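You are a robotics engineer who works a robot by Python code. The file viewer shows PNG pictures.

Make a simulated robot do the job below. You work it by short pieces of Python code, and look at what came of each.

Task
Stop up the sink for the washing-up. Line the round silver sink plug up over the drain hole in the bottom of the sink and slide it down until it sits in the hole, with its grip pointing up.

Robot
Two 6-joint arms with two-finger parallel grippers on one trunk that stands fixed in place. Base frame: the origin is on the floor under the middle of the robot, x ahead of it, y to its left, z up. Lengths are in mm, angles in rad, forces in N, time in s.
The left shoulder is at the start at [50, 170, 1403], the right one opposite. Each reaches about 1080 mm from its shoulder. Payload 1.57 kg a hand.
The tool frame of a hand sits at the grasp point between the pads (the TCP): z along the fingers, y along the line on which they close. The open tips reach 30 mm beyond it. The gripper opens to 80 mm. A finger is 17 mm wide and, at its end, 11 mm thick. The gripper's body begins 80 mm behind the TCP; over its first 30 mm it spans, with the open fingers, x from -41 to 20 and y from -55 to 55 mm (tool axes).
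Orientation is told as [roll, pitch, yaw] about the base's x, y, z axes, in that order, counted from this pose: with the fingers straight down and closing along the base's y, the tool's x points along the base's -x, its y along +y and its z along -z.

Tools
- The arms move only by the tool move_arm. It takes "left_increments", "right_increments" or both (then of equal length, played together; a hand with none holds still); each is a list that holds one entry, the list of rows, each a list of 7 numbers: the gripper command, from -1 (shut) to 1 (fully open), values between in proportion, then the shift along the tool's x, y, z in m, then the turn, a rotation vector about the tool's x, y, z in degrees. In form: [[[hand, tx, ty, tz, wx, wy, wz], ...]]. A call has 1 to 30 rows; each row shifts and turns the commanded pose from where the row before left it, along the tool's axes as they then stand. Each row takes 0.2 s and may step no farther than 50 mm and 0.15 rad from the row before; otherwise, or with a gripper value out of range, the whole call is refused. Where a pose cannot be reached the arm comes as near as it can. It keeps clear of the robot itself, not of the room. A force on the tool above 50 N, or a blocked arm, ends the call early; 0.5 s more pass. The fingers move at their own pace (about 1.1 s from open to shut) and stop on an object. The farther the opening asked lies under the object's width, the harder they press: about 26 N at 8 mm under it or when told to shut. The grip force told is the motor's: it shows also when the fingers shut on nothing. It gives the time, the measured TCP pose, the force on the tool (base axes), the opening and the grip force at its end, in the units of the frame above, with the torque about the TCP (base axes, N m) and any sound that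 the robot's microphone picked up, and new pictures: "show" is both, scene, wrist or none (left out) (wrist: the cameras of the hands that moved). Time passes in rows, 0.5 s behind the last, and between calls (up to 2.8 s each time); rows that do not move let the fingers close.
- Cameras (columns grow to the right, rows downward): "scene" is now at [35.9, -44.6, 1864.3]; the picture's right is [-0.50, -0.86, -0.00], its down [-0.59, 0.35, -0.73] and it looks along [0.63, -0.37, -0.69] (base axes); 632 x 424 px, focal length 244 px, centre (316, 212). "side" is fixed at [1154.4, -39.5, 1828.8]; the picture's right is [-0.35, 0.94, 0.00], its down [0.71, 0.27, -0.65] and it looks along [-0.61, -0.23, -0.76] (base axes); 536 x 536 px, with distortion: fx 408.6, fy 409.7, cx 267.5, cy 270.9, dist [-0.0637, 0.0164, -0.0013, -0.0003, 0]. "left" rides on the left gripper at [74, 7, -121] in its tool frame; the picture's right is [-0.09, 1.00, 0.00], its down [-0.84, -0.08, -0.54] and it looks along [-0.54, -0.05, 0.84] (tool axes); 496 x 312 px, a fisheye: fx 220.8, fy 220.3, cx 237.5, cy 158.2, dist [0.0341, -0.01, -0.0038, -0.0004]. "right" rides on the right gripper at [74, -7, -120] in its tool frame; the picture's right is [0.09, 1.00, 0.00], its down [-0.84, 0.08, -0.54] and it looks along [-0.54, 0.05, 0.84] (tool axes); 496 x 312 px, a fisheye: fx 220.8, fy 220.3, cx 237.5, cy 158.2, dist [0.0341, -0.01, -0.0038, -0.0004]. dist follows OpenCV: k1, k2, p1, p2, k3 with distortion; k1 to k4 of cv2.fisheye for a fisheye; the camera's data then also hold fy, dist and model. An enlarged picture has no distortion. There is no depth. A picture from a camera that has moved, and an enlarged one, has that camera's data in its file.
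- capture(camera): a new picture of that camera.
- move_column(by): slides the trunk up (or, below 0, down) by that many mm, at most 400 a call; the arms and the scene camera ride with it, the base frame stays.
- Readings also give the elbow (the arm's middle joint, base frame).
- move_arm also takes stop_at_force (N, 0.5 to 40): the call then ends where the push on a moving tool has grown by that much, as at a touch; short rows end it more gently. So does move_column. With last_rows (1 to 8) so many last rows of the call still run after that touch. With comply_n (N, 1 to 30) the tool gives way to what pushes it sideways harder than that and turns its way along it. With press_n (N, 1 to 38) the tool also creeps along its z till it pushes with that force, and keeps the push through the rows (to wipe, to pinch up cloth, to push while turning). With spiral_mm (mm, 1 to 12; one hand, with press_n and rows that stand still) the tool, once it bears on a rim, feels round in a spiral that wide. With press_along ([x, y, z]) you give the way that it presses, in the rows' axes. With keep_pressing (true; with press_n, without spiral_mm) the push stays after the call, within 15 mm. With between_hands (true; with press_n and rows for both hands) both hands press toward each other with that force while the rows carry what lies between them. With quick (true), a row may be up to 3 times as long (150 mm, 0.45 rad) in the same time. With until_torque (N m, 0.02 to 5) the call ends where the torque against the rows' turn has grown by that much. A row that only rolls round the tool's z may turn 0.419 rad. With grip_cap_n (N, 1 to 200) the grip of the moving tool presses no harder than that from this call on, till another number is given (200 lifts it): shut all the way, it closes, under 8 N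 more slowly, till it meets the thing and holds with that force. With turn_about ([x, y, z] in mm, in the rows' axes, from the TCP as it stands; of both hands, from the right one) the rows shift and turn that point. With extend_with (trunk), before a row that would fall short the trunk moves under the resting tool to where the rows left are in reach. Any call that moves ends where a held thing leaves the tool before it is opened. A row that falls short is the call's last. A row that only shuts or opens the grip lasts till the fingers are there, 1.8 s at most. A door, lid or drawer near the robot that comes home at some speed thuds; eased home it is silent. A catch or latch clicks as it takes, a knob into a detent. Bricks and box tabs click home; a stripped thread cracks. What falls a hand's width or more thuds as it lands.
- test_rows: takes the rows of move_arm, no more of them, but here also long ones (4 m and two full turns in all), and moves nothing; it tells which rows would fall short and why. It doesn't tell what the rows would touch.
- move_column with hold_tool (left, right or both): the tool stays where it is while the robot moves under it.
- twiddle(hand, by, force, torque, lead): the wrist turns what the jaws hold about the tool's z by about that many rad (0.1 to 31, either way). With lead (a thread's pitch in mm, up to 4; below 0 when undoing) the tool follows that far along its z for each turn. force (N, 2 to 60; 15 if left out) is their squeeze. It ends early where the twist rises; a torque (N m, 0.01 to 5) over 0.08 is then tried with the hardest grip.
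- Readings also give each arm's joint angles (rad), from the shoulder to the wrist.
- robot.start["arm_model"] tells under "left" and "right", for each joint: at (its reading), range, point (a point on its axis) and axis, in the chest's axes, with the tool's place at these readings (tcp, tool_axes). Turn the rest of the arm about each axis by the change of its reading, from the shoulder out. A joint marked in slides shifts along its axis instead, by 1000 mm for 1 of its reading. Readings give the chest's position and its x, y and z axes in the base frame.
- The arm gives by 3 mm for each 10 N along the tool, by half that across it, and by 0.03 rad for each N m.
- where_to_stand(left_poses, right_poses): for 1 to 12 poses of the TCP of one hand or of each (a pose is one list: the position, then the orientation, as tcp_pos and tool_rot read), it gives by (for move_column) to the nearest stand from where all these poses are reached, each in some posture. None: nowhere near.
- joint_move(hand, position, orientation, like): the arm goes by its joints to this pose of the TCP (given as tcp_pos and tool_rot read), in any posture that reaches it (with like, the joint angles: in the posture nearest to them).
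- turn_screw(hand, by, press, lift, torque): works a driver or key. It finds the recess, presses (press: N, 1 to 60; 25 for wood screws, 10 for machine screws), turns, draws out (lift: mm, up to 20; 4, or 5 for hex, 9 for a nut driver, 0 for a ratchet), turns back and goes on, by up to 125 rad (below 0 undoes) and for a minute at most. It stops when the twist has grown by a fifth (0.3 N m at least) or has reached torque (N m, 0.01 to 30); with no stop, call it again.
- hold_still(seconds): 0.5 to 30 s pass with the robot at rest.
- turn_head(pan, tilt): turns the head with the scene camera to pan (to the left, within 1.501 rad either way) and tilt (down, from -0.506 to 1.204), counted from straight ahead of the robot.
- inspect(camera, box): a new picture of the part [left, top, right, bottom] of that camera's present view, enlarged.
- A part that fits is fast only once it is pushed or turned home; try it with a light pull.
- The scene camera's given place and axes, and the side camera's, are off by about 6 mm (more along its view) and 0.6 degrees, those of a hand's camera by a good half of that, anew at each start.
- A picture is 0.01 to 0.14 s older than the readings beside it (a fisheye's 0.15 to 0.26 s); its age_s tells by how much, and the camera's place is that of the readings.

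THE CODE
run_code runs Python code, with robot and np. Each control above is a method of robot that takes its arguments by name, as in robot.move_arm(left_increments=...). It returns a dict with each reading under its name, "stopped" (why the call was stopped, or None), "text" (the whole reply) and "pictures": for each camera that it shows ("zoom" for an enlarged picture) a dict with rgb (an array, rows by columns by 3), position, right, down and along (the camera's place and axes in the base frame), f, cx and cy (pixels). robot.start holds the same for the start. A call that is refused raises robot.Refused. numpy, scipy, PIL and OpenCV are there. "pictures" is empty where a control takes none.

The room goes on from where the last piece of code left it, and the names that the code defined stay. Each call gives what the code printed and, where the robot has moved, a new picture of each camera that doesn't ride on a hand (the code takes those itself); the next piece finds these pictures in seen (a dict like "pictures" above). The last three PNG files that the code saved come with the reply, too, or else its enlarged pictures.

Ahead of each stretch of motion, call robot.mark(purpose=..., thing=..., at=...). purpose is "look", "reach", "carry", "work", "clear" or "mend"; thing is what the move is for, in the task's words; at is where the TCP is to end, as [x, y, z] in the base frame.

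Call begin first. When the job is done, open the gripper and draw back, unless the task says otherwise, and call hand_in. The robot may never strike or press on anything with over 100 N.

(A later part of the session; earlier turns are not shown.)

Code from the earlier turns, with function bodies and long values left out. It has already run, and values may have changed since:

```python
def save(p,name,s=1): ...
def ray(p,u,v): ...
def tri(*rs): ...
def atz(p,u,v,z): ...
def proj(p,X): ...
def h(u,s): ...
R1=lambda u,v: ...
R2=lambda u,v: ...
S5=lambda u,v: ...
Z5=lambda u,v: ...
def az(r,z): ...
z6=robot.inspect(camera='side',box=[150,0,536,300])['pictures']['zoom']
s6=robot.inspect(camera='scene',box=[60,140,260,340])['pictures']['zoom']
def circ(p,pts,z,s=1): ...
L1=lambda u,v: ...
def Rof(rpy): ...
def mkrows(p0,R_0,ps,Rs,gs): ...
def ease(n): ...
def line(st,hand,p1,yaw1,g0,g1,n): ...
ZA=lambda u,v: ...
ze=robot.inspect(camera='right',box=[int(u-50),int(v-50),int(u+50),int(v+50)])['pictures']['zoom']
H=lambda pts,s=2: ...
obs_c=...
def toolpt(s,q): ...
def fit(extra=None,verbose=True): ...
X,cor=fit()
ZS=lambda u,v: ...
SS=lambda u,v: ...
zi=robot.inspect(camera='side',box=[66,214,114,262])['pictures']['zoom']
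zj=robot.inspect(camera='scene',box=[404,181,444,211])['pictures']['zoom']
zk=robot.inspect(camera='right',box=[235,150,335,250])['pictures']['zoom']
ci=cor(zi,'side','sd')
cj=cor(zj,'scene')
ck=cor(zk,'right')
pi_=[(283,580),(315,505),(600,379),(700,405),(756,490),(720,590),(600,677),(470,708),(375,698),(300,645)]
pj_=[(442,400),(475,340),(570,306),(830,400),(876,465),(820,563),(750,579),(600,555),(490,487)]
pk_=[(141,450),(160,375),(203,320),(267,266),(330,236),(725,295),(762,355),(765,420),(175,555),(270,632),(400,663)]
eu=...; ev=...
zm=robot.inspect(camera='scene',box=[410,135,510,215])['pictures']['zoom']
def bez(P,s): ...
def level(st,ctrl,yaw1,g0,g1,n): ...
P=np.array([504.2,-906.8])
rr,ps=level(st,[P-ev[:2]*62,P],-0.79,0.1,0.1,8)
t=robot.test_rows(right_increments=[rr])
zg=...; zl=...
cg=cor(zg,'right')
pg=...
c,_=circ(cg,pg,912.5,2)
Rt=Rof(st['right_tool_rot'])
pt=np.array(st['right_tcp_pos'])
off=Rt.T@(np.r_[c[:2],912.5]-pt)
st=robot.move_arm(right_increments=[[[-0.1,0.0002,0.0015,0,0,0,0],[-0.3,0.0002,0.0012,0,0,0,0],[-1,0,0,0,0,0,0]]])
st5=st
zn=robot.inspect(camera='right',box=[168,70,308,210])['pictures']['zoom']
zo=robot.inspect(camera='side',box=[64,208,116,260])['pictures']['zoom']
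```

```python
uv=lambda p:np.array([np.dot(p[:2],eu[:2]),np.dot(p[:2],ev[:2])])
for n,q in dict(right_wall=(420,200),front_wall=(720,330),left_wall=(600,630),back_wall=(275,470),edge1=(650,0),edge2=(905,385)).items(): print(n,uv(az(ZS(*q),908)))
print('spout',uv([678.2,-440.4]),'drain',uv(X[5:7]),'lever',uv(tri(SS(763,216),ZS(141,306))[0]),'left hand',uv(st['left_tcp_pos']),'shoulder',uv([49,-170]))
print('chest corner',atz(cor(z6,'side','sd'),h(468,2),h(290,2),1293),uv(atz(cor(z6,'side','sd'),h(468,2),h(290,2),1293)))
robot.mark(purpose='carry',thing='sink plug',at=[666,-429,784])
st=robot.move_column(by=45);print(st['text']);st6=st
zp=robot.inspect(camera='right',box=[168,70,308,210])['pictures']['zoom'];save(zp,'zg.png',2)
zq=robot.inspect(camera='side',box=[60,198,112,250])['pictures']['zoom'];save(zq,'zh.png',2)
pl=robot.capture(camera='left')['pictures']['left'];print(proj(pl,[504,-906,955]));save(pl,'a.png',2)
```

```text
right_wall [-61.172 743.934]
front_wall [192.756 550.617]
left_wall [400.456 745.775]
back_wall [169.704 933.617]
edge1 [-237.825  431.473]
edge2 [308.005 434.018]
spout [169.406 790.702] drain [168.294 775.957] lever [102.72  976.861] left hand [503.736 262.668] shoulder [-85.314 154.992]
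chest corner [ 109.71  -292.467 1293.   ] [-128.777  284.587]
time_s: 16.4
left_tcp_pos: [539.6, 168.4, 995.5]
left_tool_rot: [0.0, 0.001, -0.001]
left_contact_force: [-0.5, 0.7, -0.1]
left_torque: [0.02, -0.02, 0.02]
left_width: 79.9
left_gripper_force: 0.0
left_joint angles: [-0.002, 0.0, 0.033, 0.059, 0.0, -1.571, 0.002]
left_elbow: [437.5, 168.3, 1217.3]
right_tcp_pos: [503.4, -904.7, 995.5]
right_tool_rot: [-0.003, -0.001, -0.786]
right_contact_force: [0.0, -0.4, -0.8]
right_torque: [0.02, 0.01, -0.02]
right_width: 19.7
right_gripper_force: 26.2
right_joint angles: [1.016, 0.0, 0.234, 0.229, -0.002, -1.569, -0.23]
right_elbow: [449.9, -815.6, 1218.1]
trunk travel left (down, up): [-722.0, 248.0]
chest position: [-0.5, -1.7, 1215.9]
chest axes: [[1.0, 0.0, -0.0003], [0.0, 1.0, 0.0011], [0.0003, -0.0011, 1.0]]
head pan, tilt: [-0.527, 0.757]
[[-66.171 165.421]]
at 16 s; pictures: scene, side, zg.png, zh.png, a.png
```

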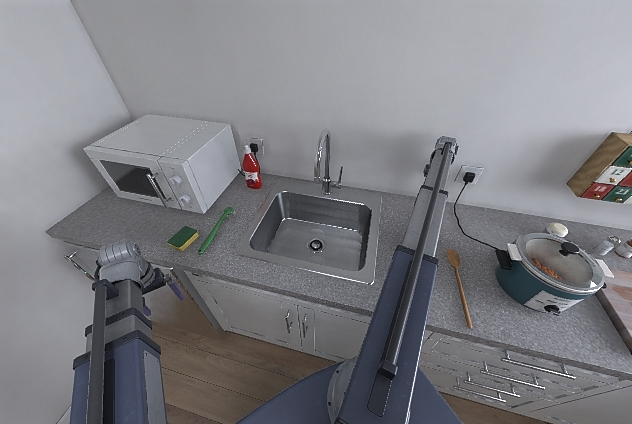

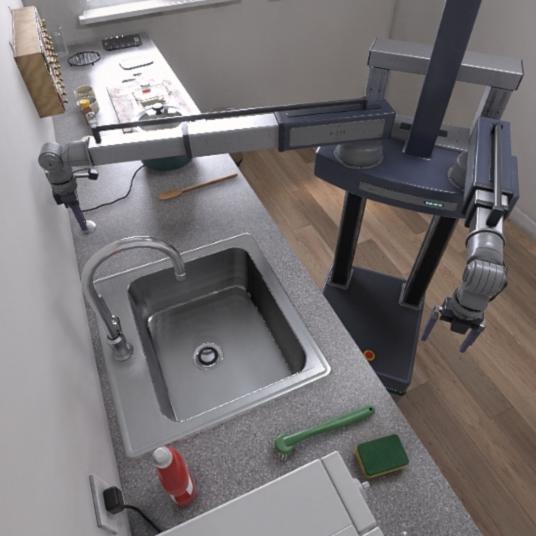

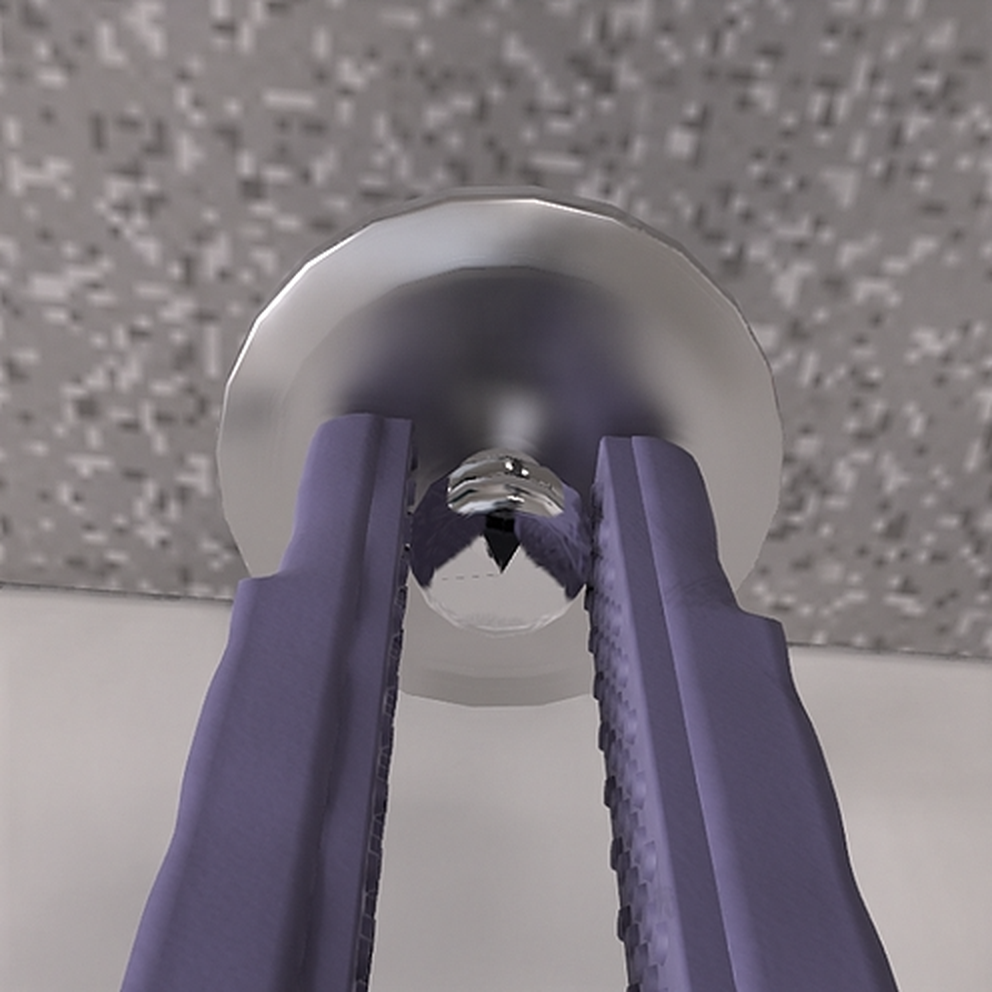

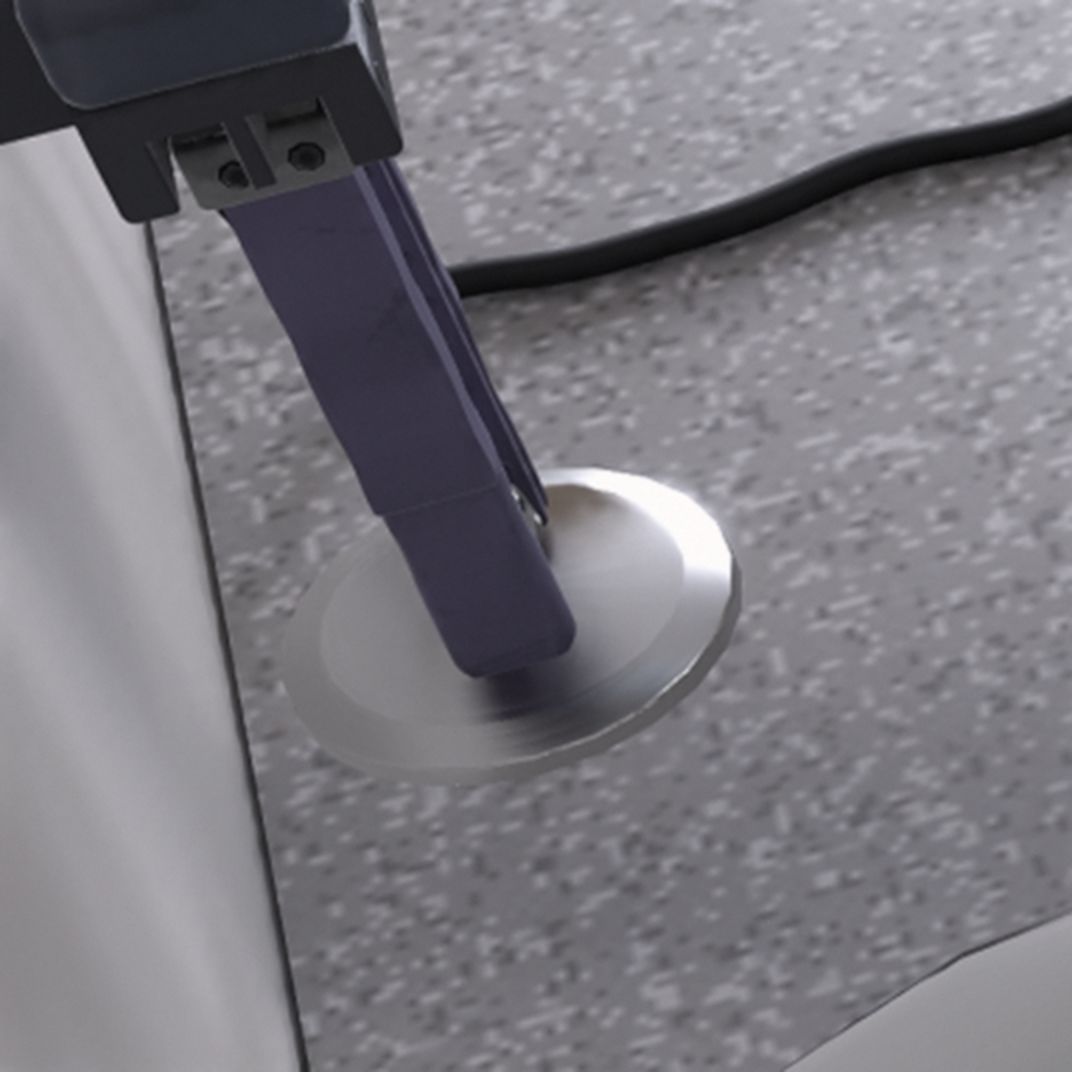

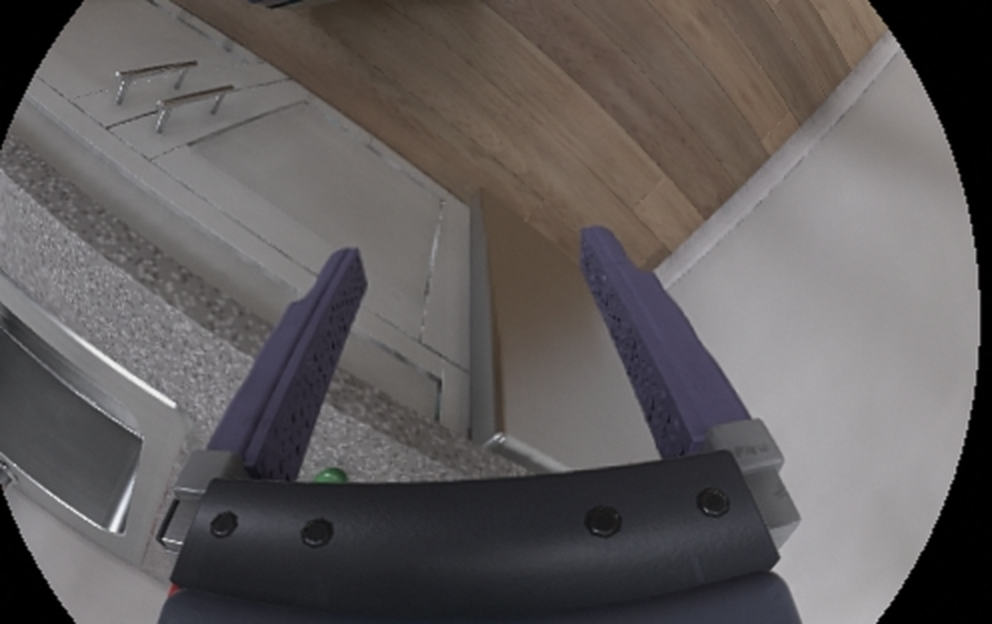

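```python
xy=lambda u,v:eu[:2]*u+ev[:2]*v
fr=tri(ray(cor(s6,'scene','s0'),h(750,2),h(645,2)),ray(cor(pl,'left'),h(494,2),h(440,2)));print('fridge corner',fr,uv(fr[0]))
D=xy(60,748)
rr,ps=level(st,[xy(-170,830),D],-0.787,-1,-1,16)
t=robot.test_rows(right_increments=[rr]);print(t['text'],D)
if 'short' not in t['text']:
    st=robot.move_arm(right_increments=[rr]);print(st['text']);st7=st
    pd=robot.capture(camera='right')['pictures']['right'];save(pd,'a.png',2)
    u,v=proj(cor(pd,'right'),X[5:8])[0]
    zr=robot.inspect(camera='right',box=[int(u-36),int(v-36),int(u+36),int(v+36)])['pictures']['zoom'];save(zr,'zr.png',2)
```

```text
fridge corner (array([791.751, 165.848, 838.233]), [np.float64(0.5387912348834278), np.float64(0.5387912348833409)]) [677.826 441.504]
every row is in reach [ 570.569 -487.396]
time_s: 19.8
left_tcp_pos: [540.9, 169.9, 996.3]
left_tool_rot: [0.0, 0.001, -0.001]
left_contact_force: [0.2, -0.3, -0.6]
left_torque: [-0.02, 0.04, 0.02]
left_width: 79.9
left_gripper_force: 0.0
left_joint angles: [-0.002, 0.0, 0.033, 0.059, 0.0, -1.571, 0.002]
left_elbow: [440.4, 165.6, 1217.6]
right_tcp_pos: [560.4, -512.8, 996.0]
right_tool_rot: [-0.003, -0.001, -0.786]
right_contact_force: [-0.4, -0.7, -1.0]
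right_torque: [0.01, 0.01, 0.03]
right_width: 19.7
right_gripper_force: 26.1
right_joint angles: [0.592, 0.0, 0.11, 0.105, -0.002, -1.571, 0.195]
right_elbow: [476.7, -454.6, 1221.0]
right hand out of reach, approached as far as the arm can: row 14 (row 14: the arm can't take that pose from this posture; short by 11.0 mm and 0.0 rad)
right joints allow a turn about the tool's z of: [2.793, -3.142]
trunk travel left (down, up): [-722.0, 248.0]
chest position: [-0.6, -0.0, 1217.4]
chest axes: [[1.0, 0.0001, -0.0003], [-0.0001, 1.0, 0.0005], [0.0003, -0.0005, 1.0]]
head pan, tilt: [-0.527, 0.757]
at 20 s; pictures: scene, side, a.png, zr.png
```

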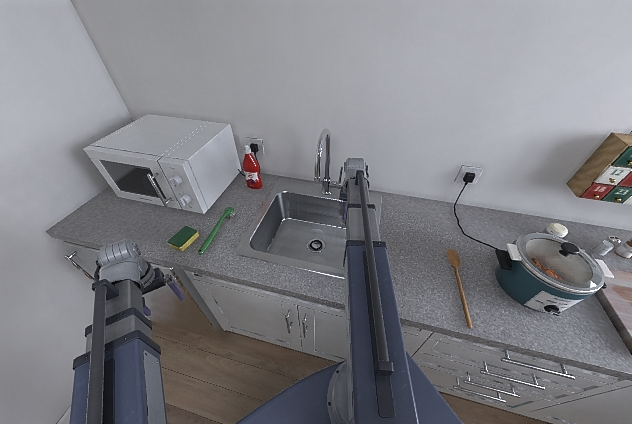

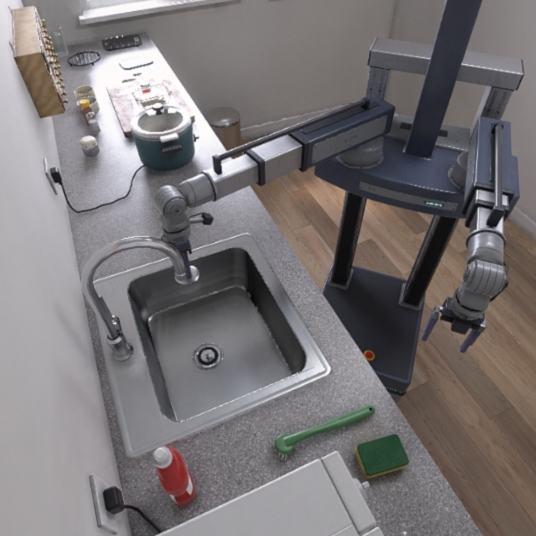

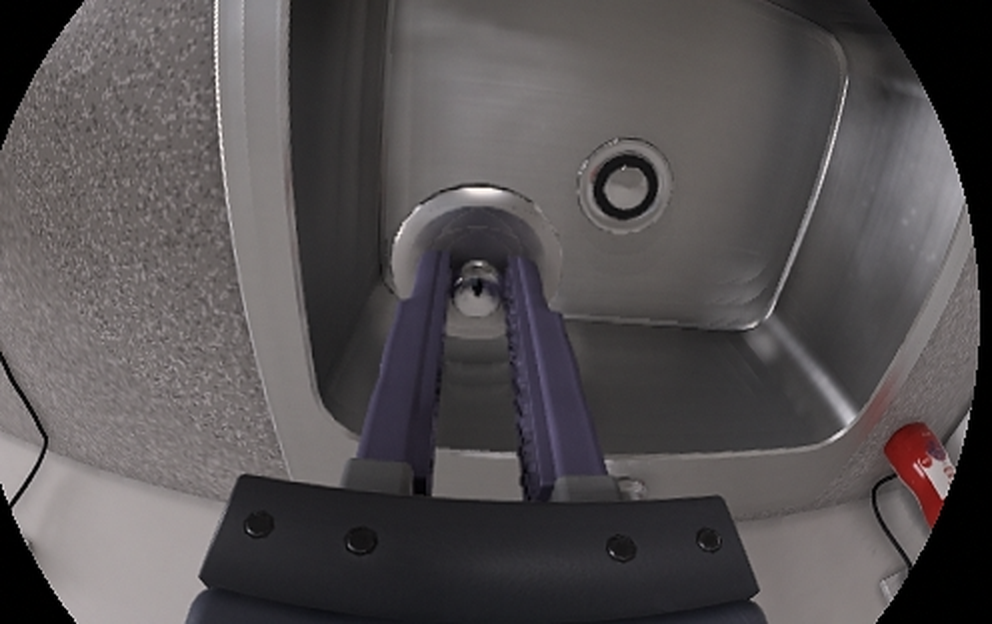

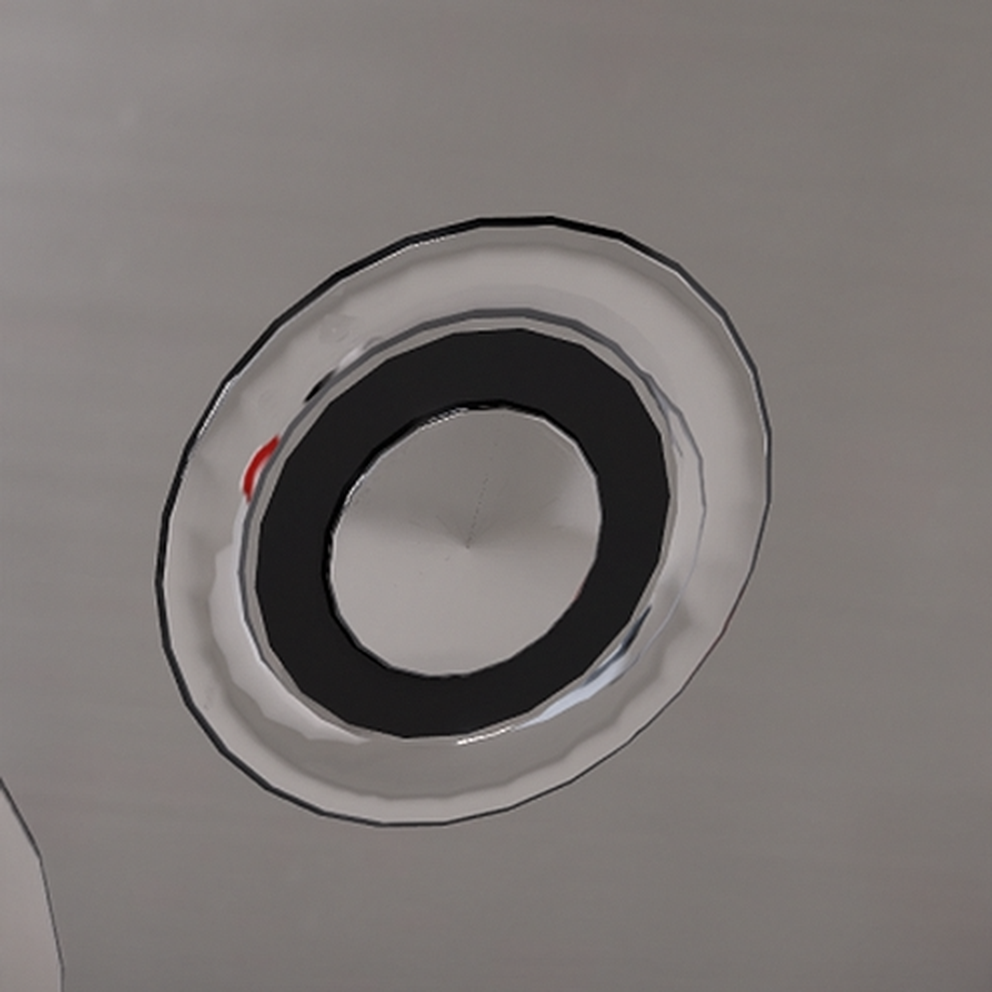

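```python
obs_c.append((zr,'right','r7','fl',H([(155,582),(222,385),(332,275),(480,217),(553,215),(681,265),(759,372),(772,440),(724,640),(650,727),(517,807),(380,827),(258,797),(180,712)])))
X,cor=fit()
print('right wall',uv(atz(cor(pd,'right','r7'),h(296,2),h(230,2),908)),'tcp',uv(st['right_tcp_pos']))
robot.mark(purpose='carry',thing='sink plug',at=[666,-429,784])
st=robot.move_column(by=815-st['right_tcp_pos'][2]);print(st['text']);st8=st
pe=robot.capture(camera='right')['pictures']['right'];save(pe,'a.png',2)
u,v=proj(cor(pe,'right'),X[5:8])[0]
zs=robot.inspect(camera='right',box=[int(u-50),int(v-50),int(u+50),int(v+50)])['pictures']['zoom'];save(zs,'zr.png',2)
zt=robot.inspect(camera='side',box=[110,170,330,390])['pictures']['zoom'];save(zt,'zh.png',2)
```

```text
cost 78.05343480494444 212
plug [ 419.908 -893.6    913.496   33.665   21.167] [0.467 0.488 0.895 0.101 0.414]
drain [ 666.046 -430.199  740.583   45.907] [1.262 0.965 1.771 0.126]
side [-3.257  0.203 13.66 ] [-0.131 -0.566  0.127]
scene [4.051 2.774 3.338] [-0.524  0.57   0.32 ]
right [-2.598 -3.677  1.836] [ 0.006 -0.063 -0.016]
left [ 1.991 -0.172  2.224] [-0.393  0.174  0.059]
l0 [ 0.059  0.201 -0.099] [ 0.018 -0.042  0.005]
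r0 [-0.58   0.012  0.29 ] [-0.006  0.028 -0.212]
r1 [-0.526 -0.556  0.076] [-0.019  0.025  0.296]
r2 [ 0.092  0.509 -0.236] [ 0.031 -0.007 -0.001]
r7 [ 0.467 -0.411 -0.388] [-0.032 -0.037 -0.017]
s0 [-0.099 -0.11  -0.116] [ 0.006  0.02  -0.025]
sd [-0.049 -0.148 -0.128] [-0.017 -0.013  0.009]
right wall [-61.4   771.186] tcp [ 34.863 758.813]
time_s: 22.5
left_tcp_pos: [541.7, 168.4, 815.9]
left_tool_rot: [0.0, 0.001, -0.001]
left_contact_force: [0.6, -1.0, 0.3]
left_torque: [0.0, -0.02, -0.01]
left_width: 79.9
left_gripper_force: 0.0
left_joint angles: [-0.002, 0.0, 0.033, 0.059, 0.0, -1.571, 0.002]
left_elbow: [441.0, 169.0, 1034.6]
right_tcp_pos: [559.8, -511.8, 814.3]
right_tool_rot: [-0.003, -0.001, -0.786]
right_contact_force: [-0.4, -0.9, -1.2]
right_torque: [0.0, 0.0, -0.01]
right_width: 19.7
right_gripper_force: 26.2
right_joint angles: [0.592, 0.0, 0.108, 0.103, -0.002, -1.571, 0.195]
right_elbow: [474.5, -456.4, 1034.5]
trunk travel left (down, up): [-541.0, 429.0]
chest position: [-0.2, -1.2, 1034.8]
chest axes: [[1.0, 0.0, -0.0003], [0.0, 1.0, 0.0005], [0.0003, -0.0005, 1.0]]
head pan, tilt: [-0.527, 0.757]
at 22 s; pictures: scene, side, a.png, zr.png, zh.png
```

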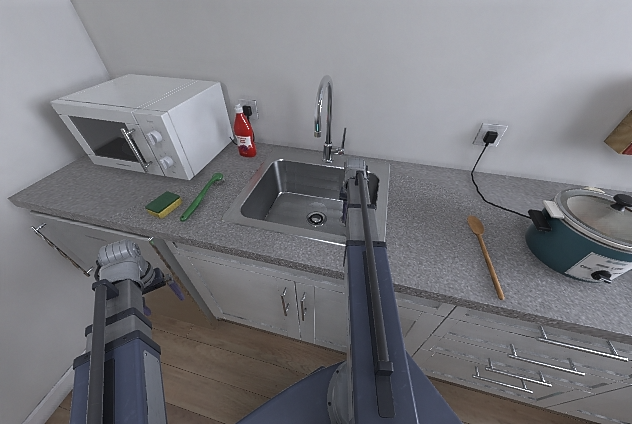

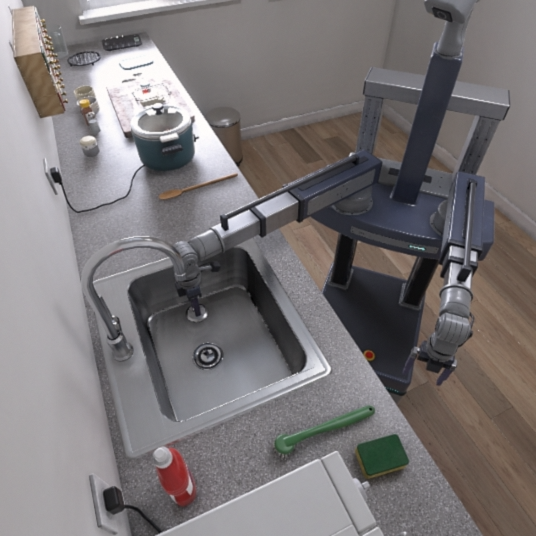

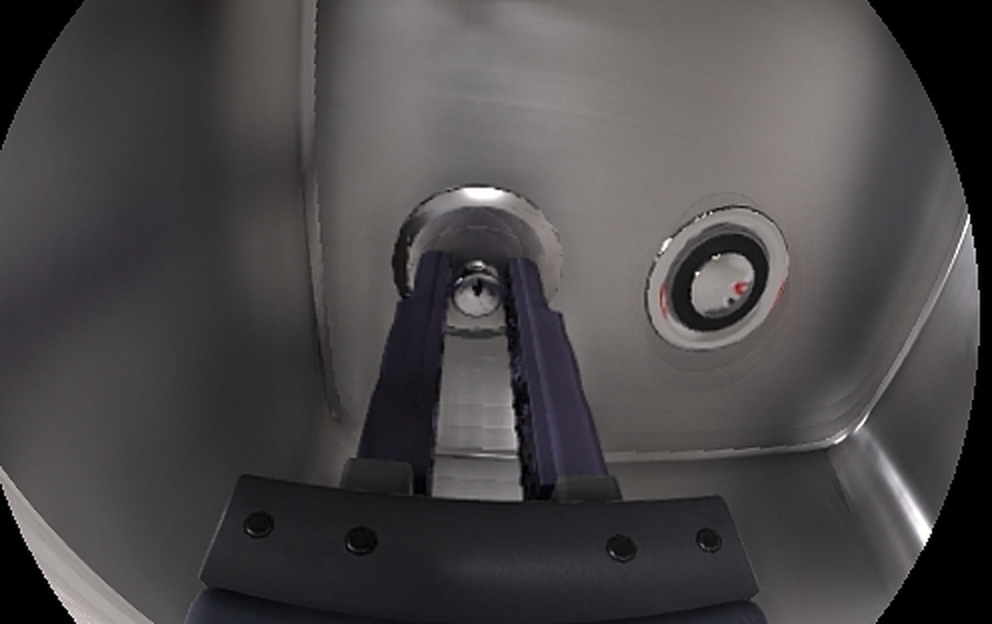

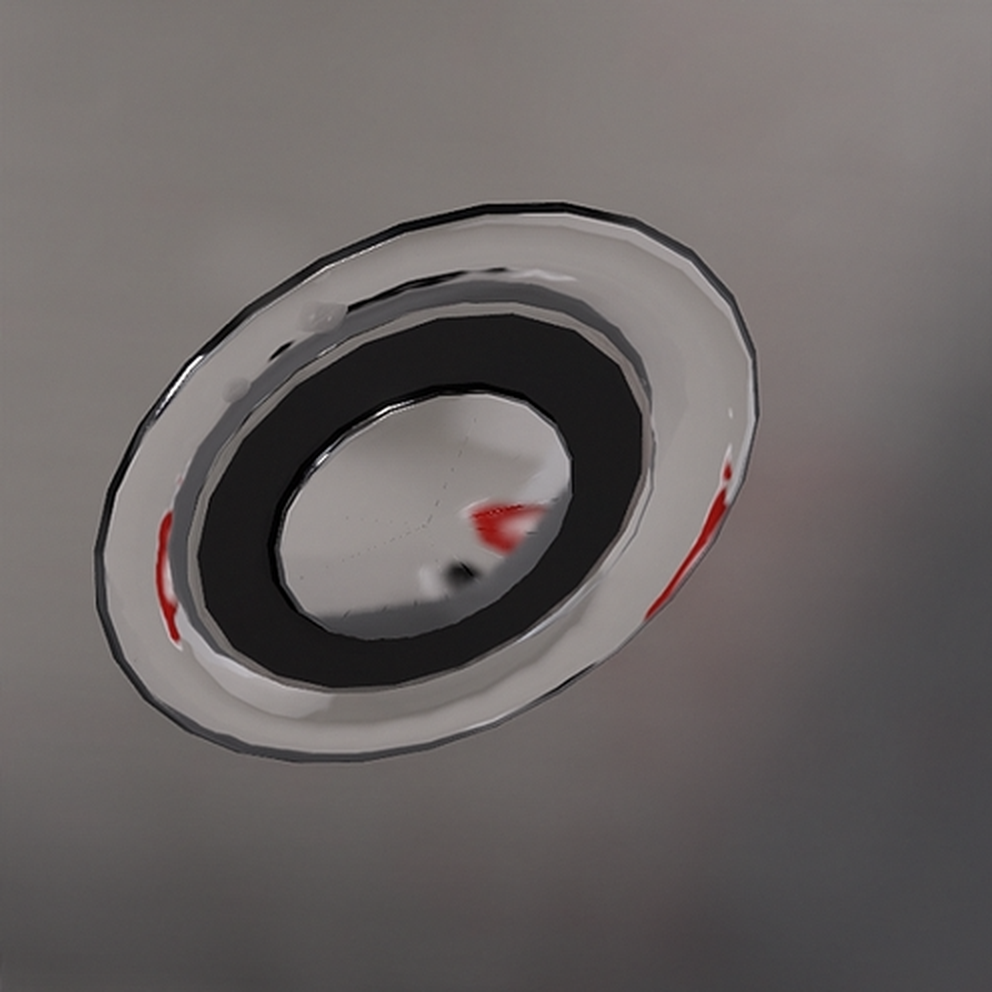

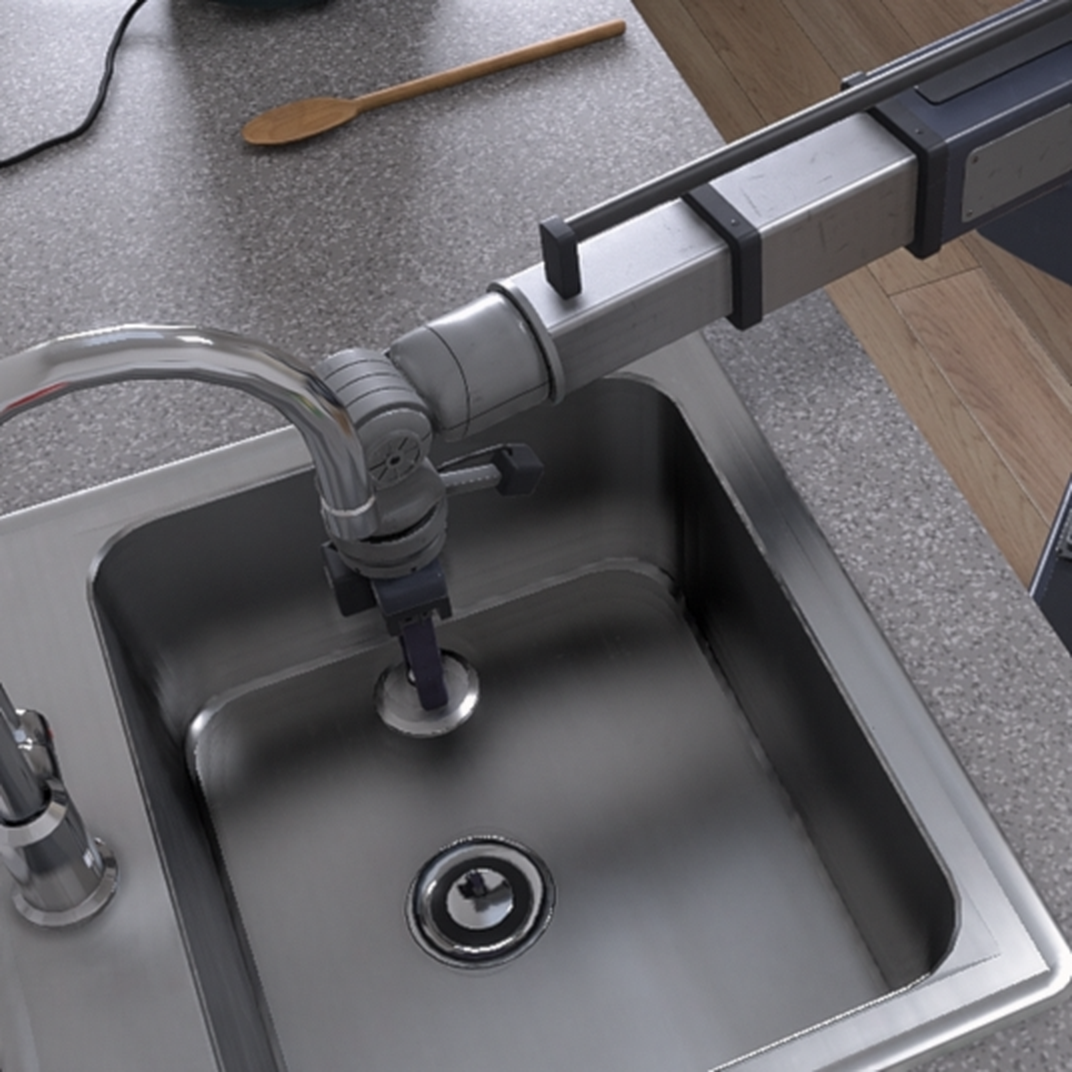

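```python
fs=[(94,553),(106,492),(198,356),(340,252),(484,203),(563,201),(636,218),(692,250),(736,298),(757,357),(760,416),(700,560),(596,668),(450,742),(350,762),(240,755),(147,702),(97,610)]
obs_c.append((zs,'right','r8','fl',H(fs)))
X,cor=fit()
pn=[(218,450),(228,390),(257,320),(307,261),(365,225),(450,201),(535,200),(615,219),(735,310),(772,375),(783,450),(765,545),(235,545),(500,706),(410,695),(585,696)]
c,e=circ(cor(zp,'right'),pn,st6['right_tcp_pos'][2]-37.3,2);print(c,e)
offs=[]
for s_,z_ in((st5,zn),(st6,zp)):
    c,e=circ(cor(z_,'right'),pn,s_['right_tcp_pos'][2]-37.3,2);offs.append(c[:2]-np.array(s_['right_tcp_pos'][:2]));print(c,offs[-1], c[:2]-z_['position'][:2])
print('cam-tcp now',zs['position']-st['right_tcp_pos'])
print('drain in this view',circ(cor(zs,'right'),fs,X[7],2))
print('black',circ(cor(zs,'right'),[(197,560),(236,450),(330,358),(430,317),(500,313),(562,327),(615,365),(643,420),(630,510),(580,588),(470,665),(360,688),(255,675),(208,620)],X[7]+2,2))
T=X[5:7]-np.mean(offs,0);print('target',T)
def flat(st,T,n,g=-1):
    p0=np.array(st['right_tcp_pos'],float);R=Rof(st['right_tool_rot']);nz=np.array(st['chest axes'][2])
    d=np.r_[np.array(T)-p0[:2],0];d[2]=-d[:2]@nz[:2]
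    return mkrows(p0,R,[p0+d*s for s in ease(n)],[R]*n,[g]*n)
rr=flat(st,T,9)
t=robot.test_rows(right_increments=[rr]);print(t['text'])
if 'short' not in t['text']:
    robot.mark(purpose='carry',thing='sink plug',at=[float(T[0]),float(T[1]),784])
    st=robot.move_arm(right_increments=[rr]);print(st['text']);st9=st
    zu=robot.inspect(camera='right',box=[168,50,308,190])['pictures']['zoom'];save(zu,'zg.png',2)
    zv=robot.inspect(camera='side',box=[181,324,233,376])['pictures']['zoom'];save(zv,'zh.png',2)
```

```text
cost 88.23800799476707 236
plug [ 419.969 -893.526  913.353   33.684   21.196] [0.456 0.464 0.866 0.098 0.415]
drain [ 666.127 -429.557  740.508   45.938] [1.051 0.867 1.517 0.116]
side [-2.848  0.101 12.548] [-0.135 -0.559  0.096]
scene [3.889 2.641 2.248] [-0.529  0.551  0.317]
right [-2.782 -3.457  1.639] [ 0.017 -0.002  0.018]
left [ 2.589 -0.111  2.115] [-0.392  0.184  0.06 ]
l0 [ 0.067  0.251 -0.091] [ 0.019 -0.042  0.005]
r0 [-0.646  0.059  0.487] [-0.015  0.03  -0.195]
r1 [-0.562 -0.503 -0.13 ] [-0.046  0.048  0.321]
r2 [ 0.039  0.57  -0.42 ] [ 0.037 -0.002 -0.001]
r7 [ 0.345 -0.163 -0.541] [-0.017 -0.021 -0.008]
r8 [ 0.198 -0.43   0.358] [ 0.017 -0.057 -0.015]
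s0 [-0.106 -0.101 -0.1  ] [ 0.006  0.02  -0.025]
sd [-0.053 -0.135 -0.12 ] [-0.016 -0.012  0.01 ]
[ 505.199 -905.673   33.762] 0.34447715175853943
[ 505.55  -907.111   34.153] [ 0.95  -3.711] [ 57.95  -50.911]
[ 505.199 -905.673   33.762] [ 1.799 -0.973] [ 57.199 -50.073]
cam-tcp now [-56.7  46.5 121.8]
drain in this view (array([ 665.279, -429.234,   45.776]), np.float64(0.5503133303831902))
black (array([ 663.78 , -429.882,   30.809]), np.float64(0.8093935174378188))
target [ 664.753 -427.215]
every row is in reach
time_s: 24.6
left_tcp_pos: [541.8, 168.5, 815.7]
left_tool_rot: [0.0, 0.001, -0.001]
left_contact_force: [0.9, -0.2, 0.0]
left_torque: [-0.02, 0.01, 0.03]
left_width: 79.9
left_gripper_force: 0.1
left_joint angles: [-0.002, 0.0, 0.033, 0.059, 0.0, -1.571, 0.002]
left_elbow: [441.0, 169.0, 1034.6]
right_tcp_pos: [663.9, -426.5, 815.1]
right_tool_rot: [-0.003, -0.001, -0.786]
right_contact_force: [-0.6, 0.5, 0.1]
right_torque: [0.0, 0.02, -0.02]
right_width: 19.7
right_gripper_force: 25.9
right_joint angles: [0.396, 0.0, 0.134, 0.129, -0.002, -1.571, 0.391]
right_elbow: [571.4, -391.2, 1037.9]
right joints allow a turn about the tool's z of: [2.618, -3.316]
trunk travel left (down, up): [-541.0, 429.0]
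chest position: [-0.0, -1.1, 1034.8]
chest axes: [[1.0, 0.0, -0.0005], [0.0, 1.0, 0.0004], [0.0005, -0.0004, 1.0]]
head pan, tilt: [-0.527, 0.757]
at 25 s; pictures: scene, side, zg.png, zh.png
```

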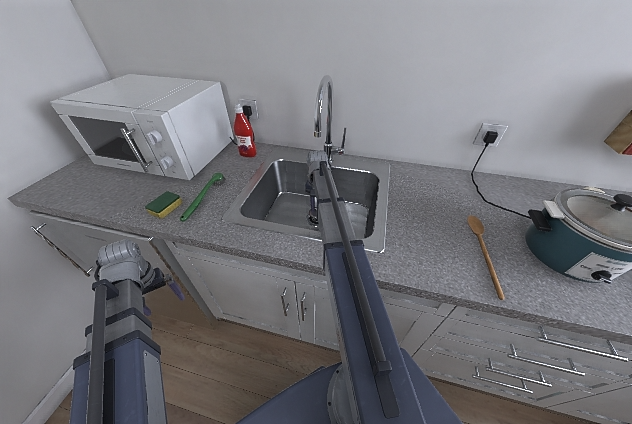

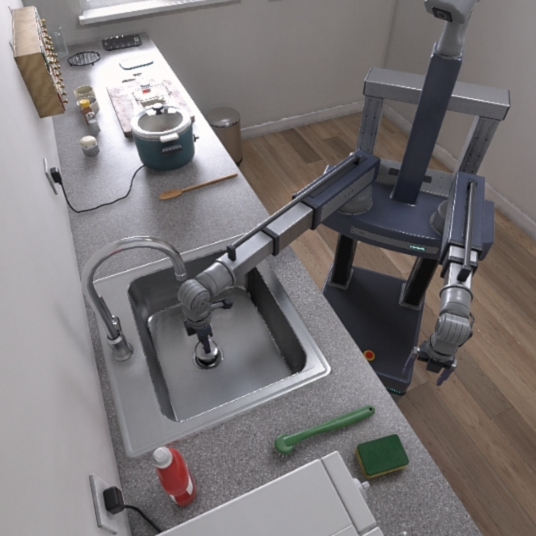

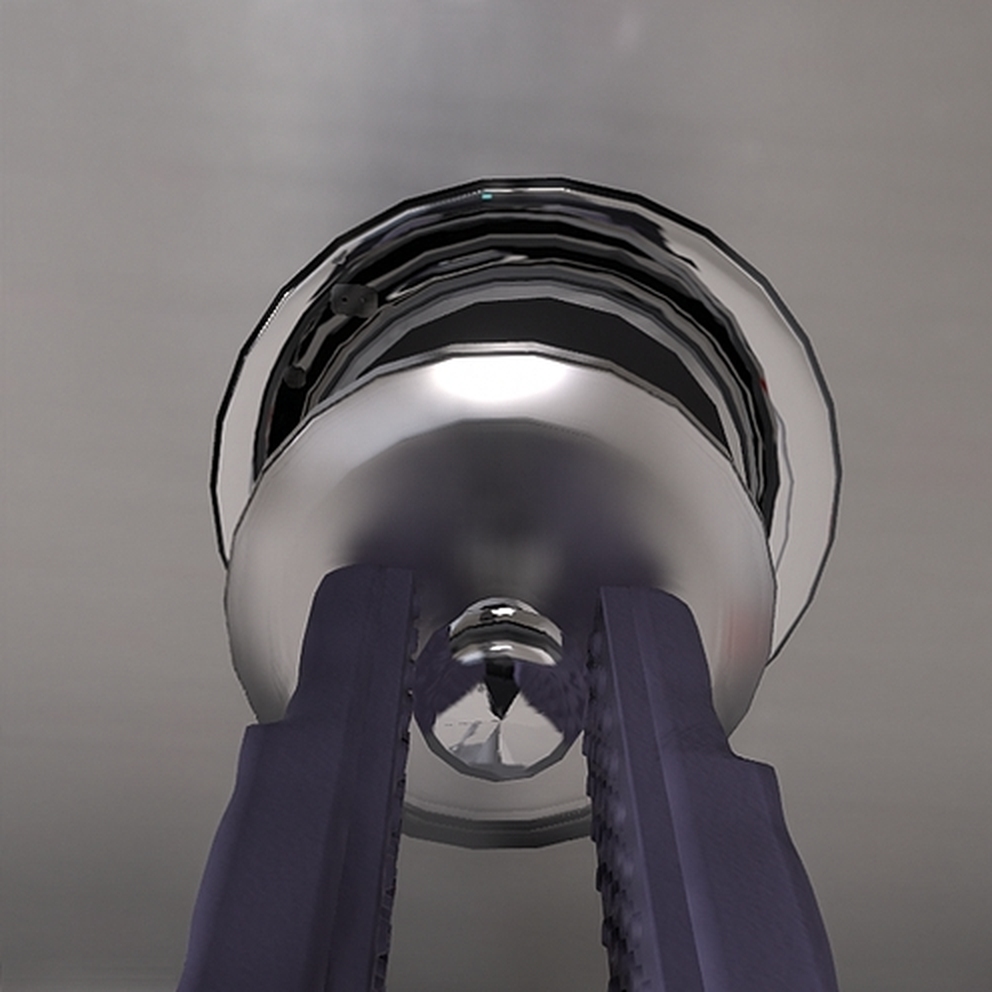

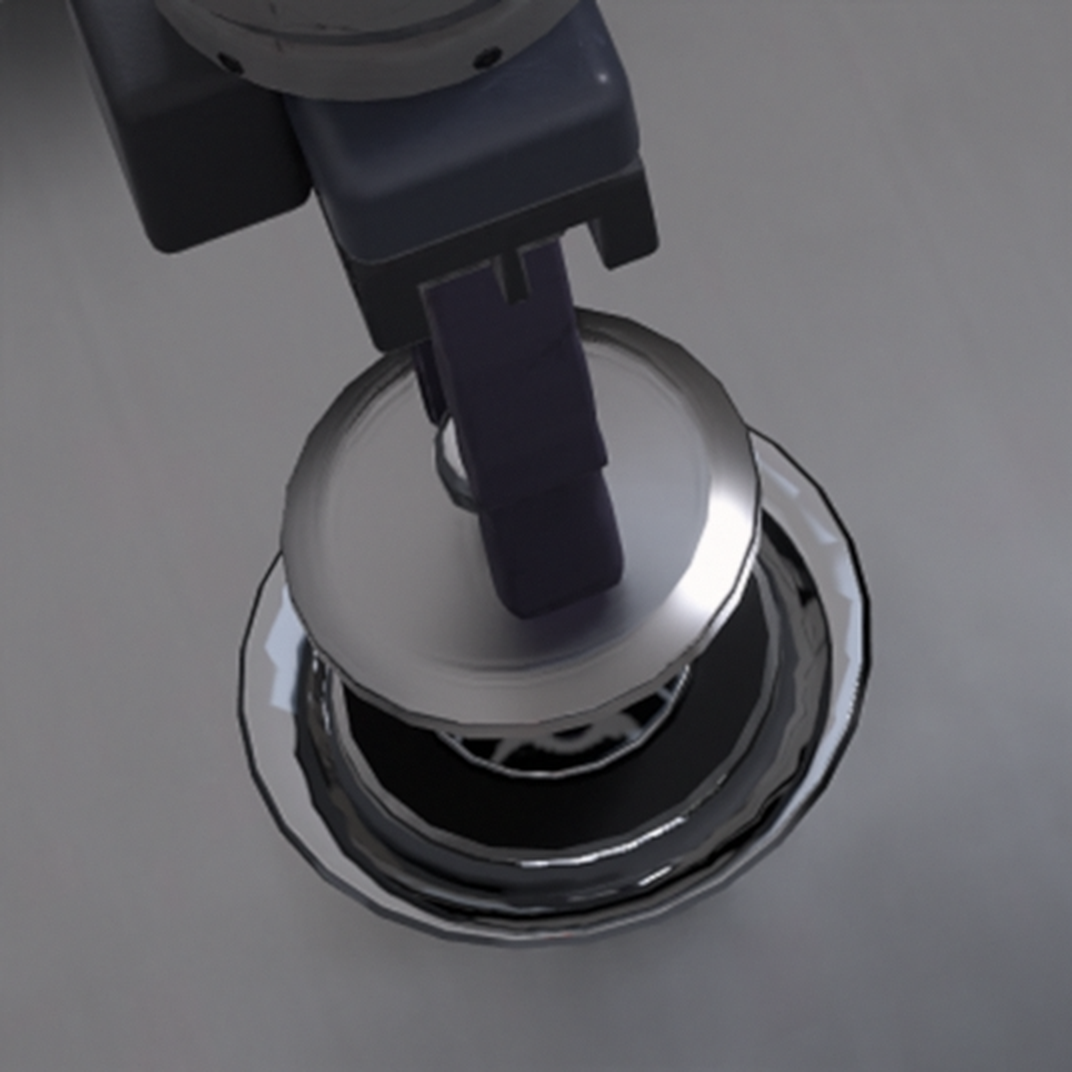

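```python
def circR(p,pts,R,z0,s=2):
    c,_=circ(p,pts,z0,s);z=p['position'][2]-(p['position'][2]-z0)*R/c[2]
    c,e=circ(p,pts,z,s);return np.r_[c[:2],z],e
fu=[(209,483),(215,414),(240,348),(281,288),(339,235),(407,198),(486,178),(567,178),(645,195),(713,229),(768,278),(809,339),(834,402),(843,470),(837,537),(815,600),(781,655)]
pu=[(224,595),(234,535),(263,476),(310,419),(370,380),(447,358),(532,355),(611,371),(680,408),(730,461),(763,528),(776,595),(757,695),(232,665),(500,848),(410,838),(585,836)]
fv=[(237,715),(243,635),(272,562),(812,478),(852,538),(872,610),(866,690),(836,770),(780,845),(705,902),(610,938),(515,945),(420,930),(335,890),(275,830)]
pv=[(282,540),(288,485),(322,418),(380,360),(615,312),(675,335),(725,385),(752,450),(757,520),(735,585),(680,665),(580,714),(490,725),(400,705),(325,658),(292,600)]
cu=cor(zu,'right');cv_=cor(zv,'side','sd');zt_=st['right_tcp_pos'][2]
a=circ(cu,fu,X[7],2);b=circ(cu,pu,zt_-37,2);print('hand',a,b,a[0][:2]-b[0][:2],uv(a[0][:2]-b[0][:2]))
a=circR(cu,fu,X[8],X[7]);b=circR(cu,pu,X[3],zt_-37);print('handR',a,b,a[0]-b[0],uv(a[0]-b[0]))
a=circ(cv_,fv,X[7],2);b=circ(cv_,pv,zt_-37,2);print('side',a,b,a[0][:2]-b[0][:2],uv(a[0][:2]-b[0][:2]))
for dz in (33,35,37,39,41):
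    print(dz,uv(circ(cu,fu,X[7],2)[0]-circ(cu,pu,X[7]+dz,2)[0]),uv(circ(cv_,fv,X[7],2)[0]-circ(cv_,pv,X[7]+dz,2)[0]))
zw=robot.inspect(camera='scene',box=[296,200,338,232])['pictures']['zoom'];save(zw,'zw.png',2)
```

```text
hand (array([ 665.885, -427.932,   45.901]), np.float64(0.18157170320822047)) (array([ 663.059, -430.476,   33.658]), np.float64(0.2940270724981673)) [2.826 2.543] [3.797 0.194]
handR (array([ 665.936, -427.97 ,  740.351]), np.float64(0.18171954645703892)) (array([ 663.105, -430.513,  777.983]), np.float64(0.2942501166513125)) [  2.831   2.543 -37.632] [3.8   0.198]
side (array([ 665.949, -429.322,   45.745]), np.float64(0.543786707425312)) (array([ 663.692, -430.652,   33.719]), np.float64(0.7951105031761259)) [2.257 1.33 ] [2.538 0.652]
33 [ 3.571 -2.098] [5.251 0.955]
35 [ 3.669 -1.1  ] [4.069 0.823]
37 [ 3.768 -0.102] [2.888 0.691]
39 [3.866 0.896] [1.706 0.559]
41 [3.964 1.894] [0.525 0.426]
at 25 s; pictures: zw.png
```

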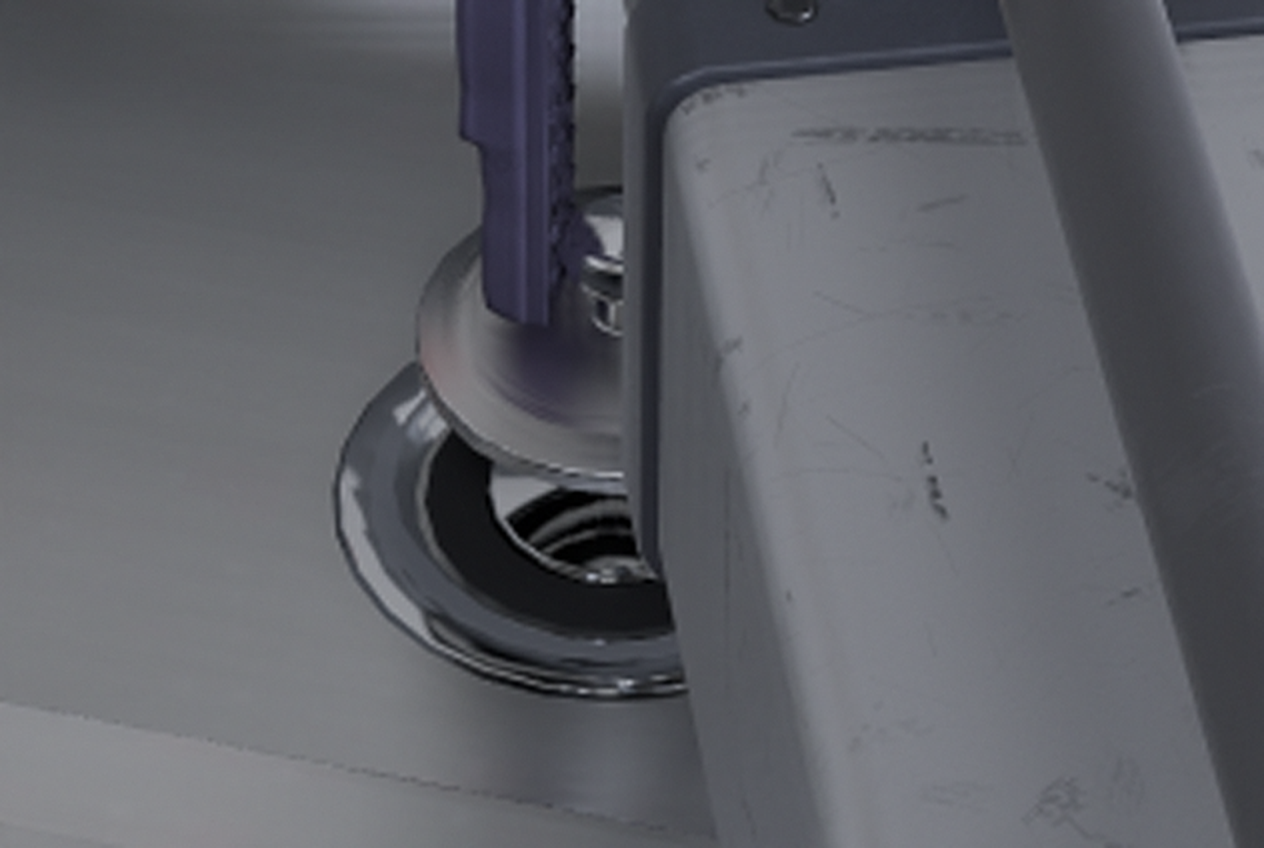

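```python
robot.mark(purpose='carry',thing='sink plug',at=[666,-424,782])
st=robot.move_arm(right_increments=[[[-1,-0.0002,0.0020,0,0,0,0],[-1,-0.0001,0.0014,0,0,0,0]]]);print(st['right_tcp_pos'],st['right_tool_rot'])
st=robot.move_column(by=-20,stop_at_force=4);print(st['text']);st10=st
zu2=robot.inspect(camera='right',box=[168,55,308,195])['pictures']['zoom'];save(zu2,'zg.png',2)
zv2=robot.inspect(camera='side',box=[181,324,233,376])['pictures']['zoom'];save(zv2,'zh.png',2)
zw2=robot.inspect(camera='scene',box=[296,198,338,230])['pictures']['zoom'];save(zw2,'zw.png',2)
```

```text
[666.4, -424.7, 814.5] [-0.003, -0.001, -0.786]
time_s: 27.4
left_tcp_pos: [541.2, 169.5, 794.8]
left_tool_rot: [0.0, 0.001, -0.001]
left_contact_force: [0.5, 0.4, 0.1]
left_torque: [-0.01, 0.01, -0.01]
left_width: 79.9
left_gripper_force: 0.0
left_joint angles: [-0.002, 0.0, 0.033, 0.059, 0.0, -1.571, 0.002]
left_elbow: [440.9, 168.2, 1016.1]
right_tcp_pos: [667.6, -426.6, 794.5]
right_tool_rot: [-0.003, -0.001, -0.786]
right_contact_force: [-0.4, 0.1, -0.5]
right_torque: [-0.03, 0.02, 0.01]
right_width: 19.7
right_gripper_force: 25.8
right_joint angles: [0.393, 0.0, 0.136, 0.131, -0.002, -1.571, 0.394]
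right_elbow: [573.7, -390.0, 1018.2]
trunk travel left (down, up): [-521.0, 449.0]
chest position: [1.3, -0.2, 1015.9]
chest axes: [[1.0, 0.0, -0.0005], [0.0, 1.0, 0.0004], [0.0005, -0.0004, 1.0]]
head pan, tilt: [-0.527, 0.757]
at 27 s; pictures: scene, side, zg.png, zh.png, zw.png
```

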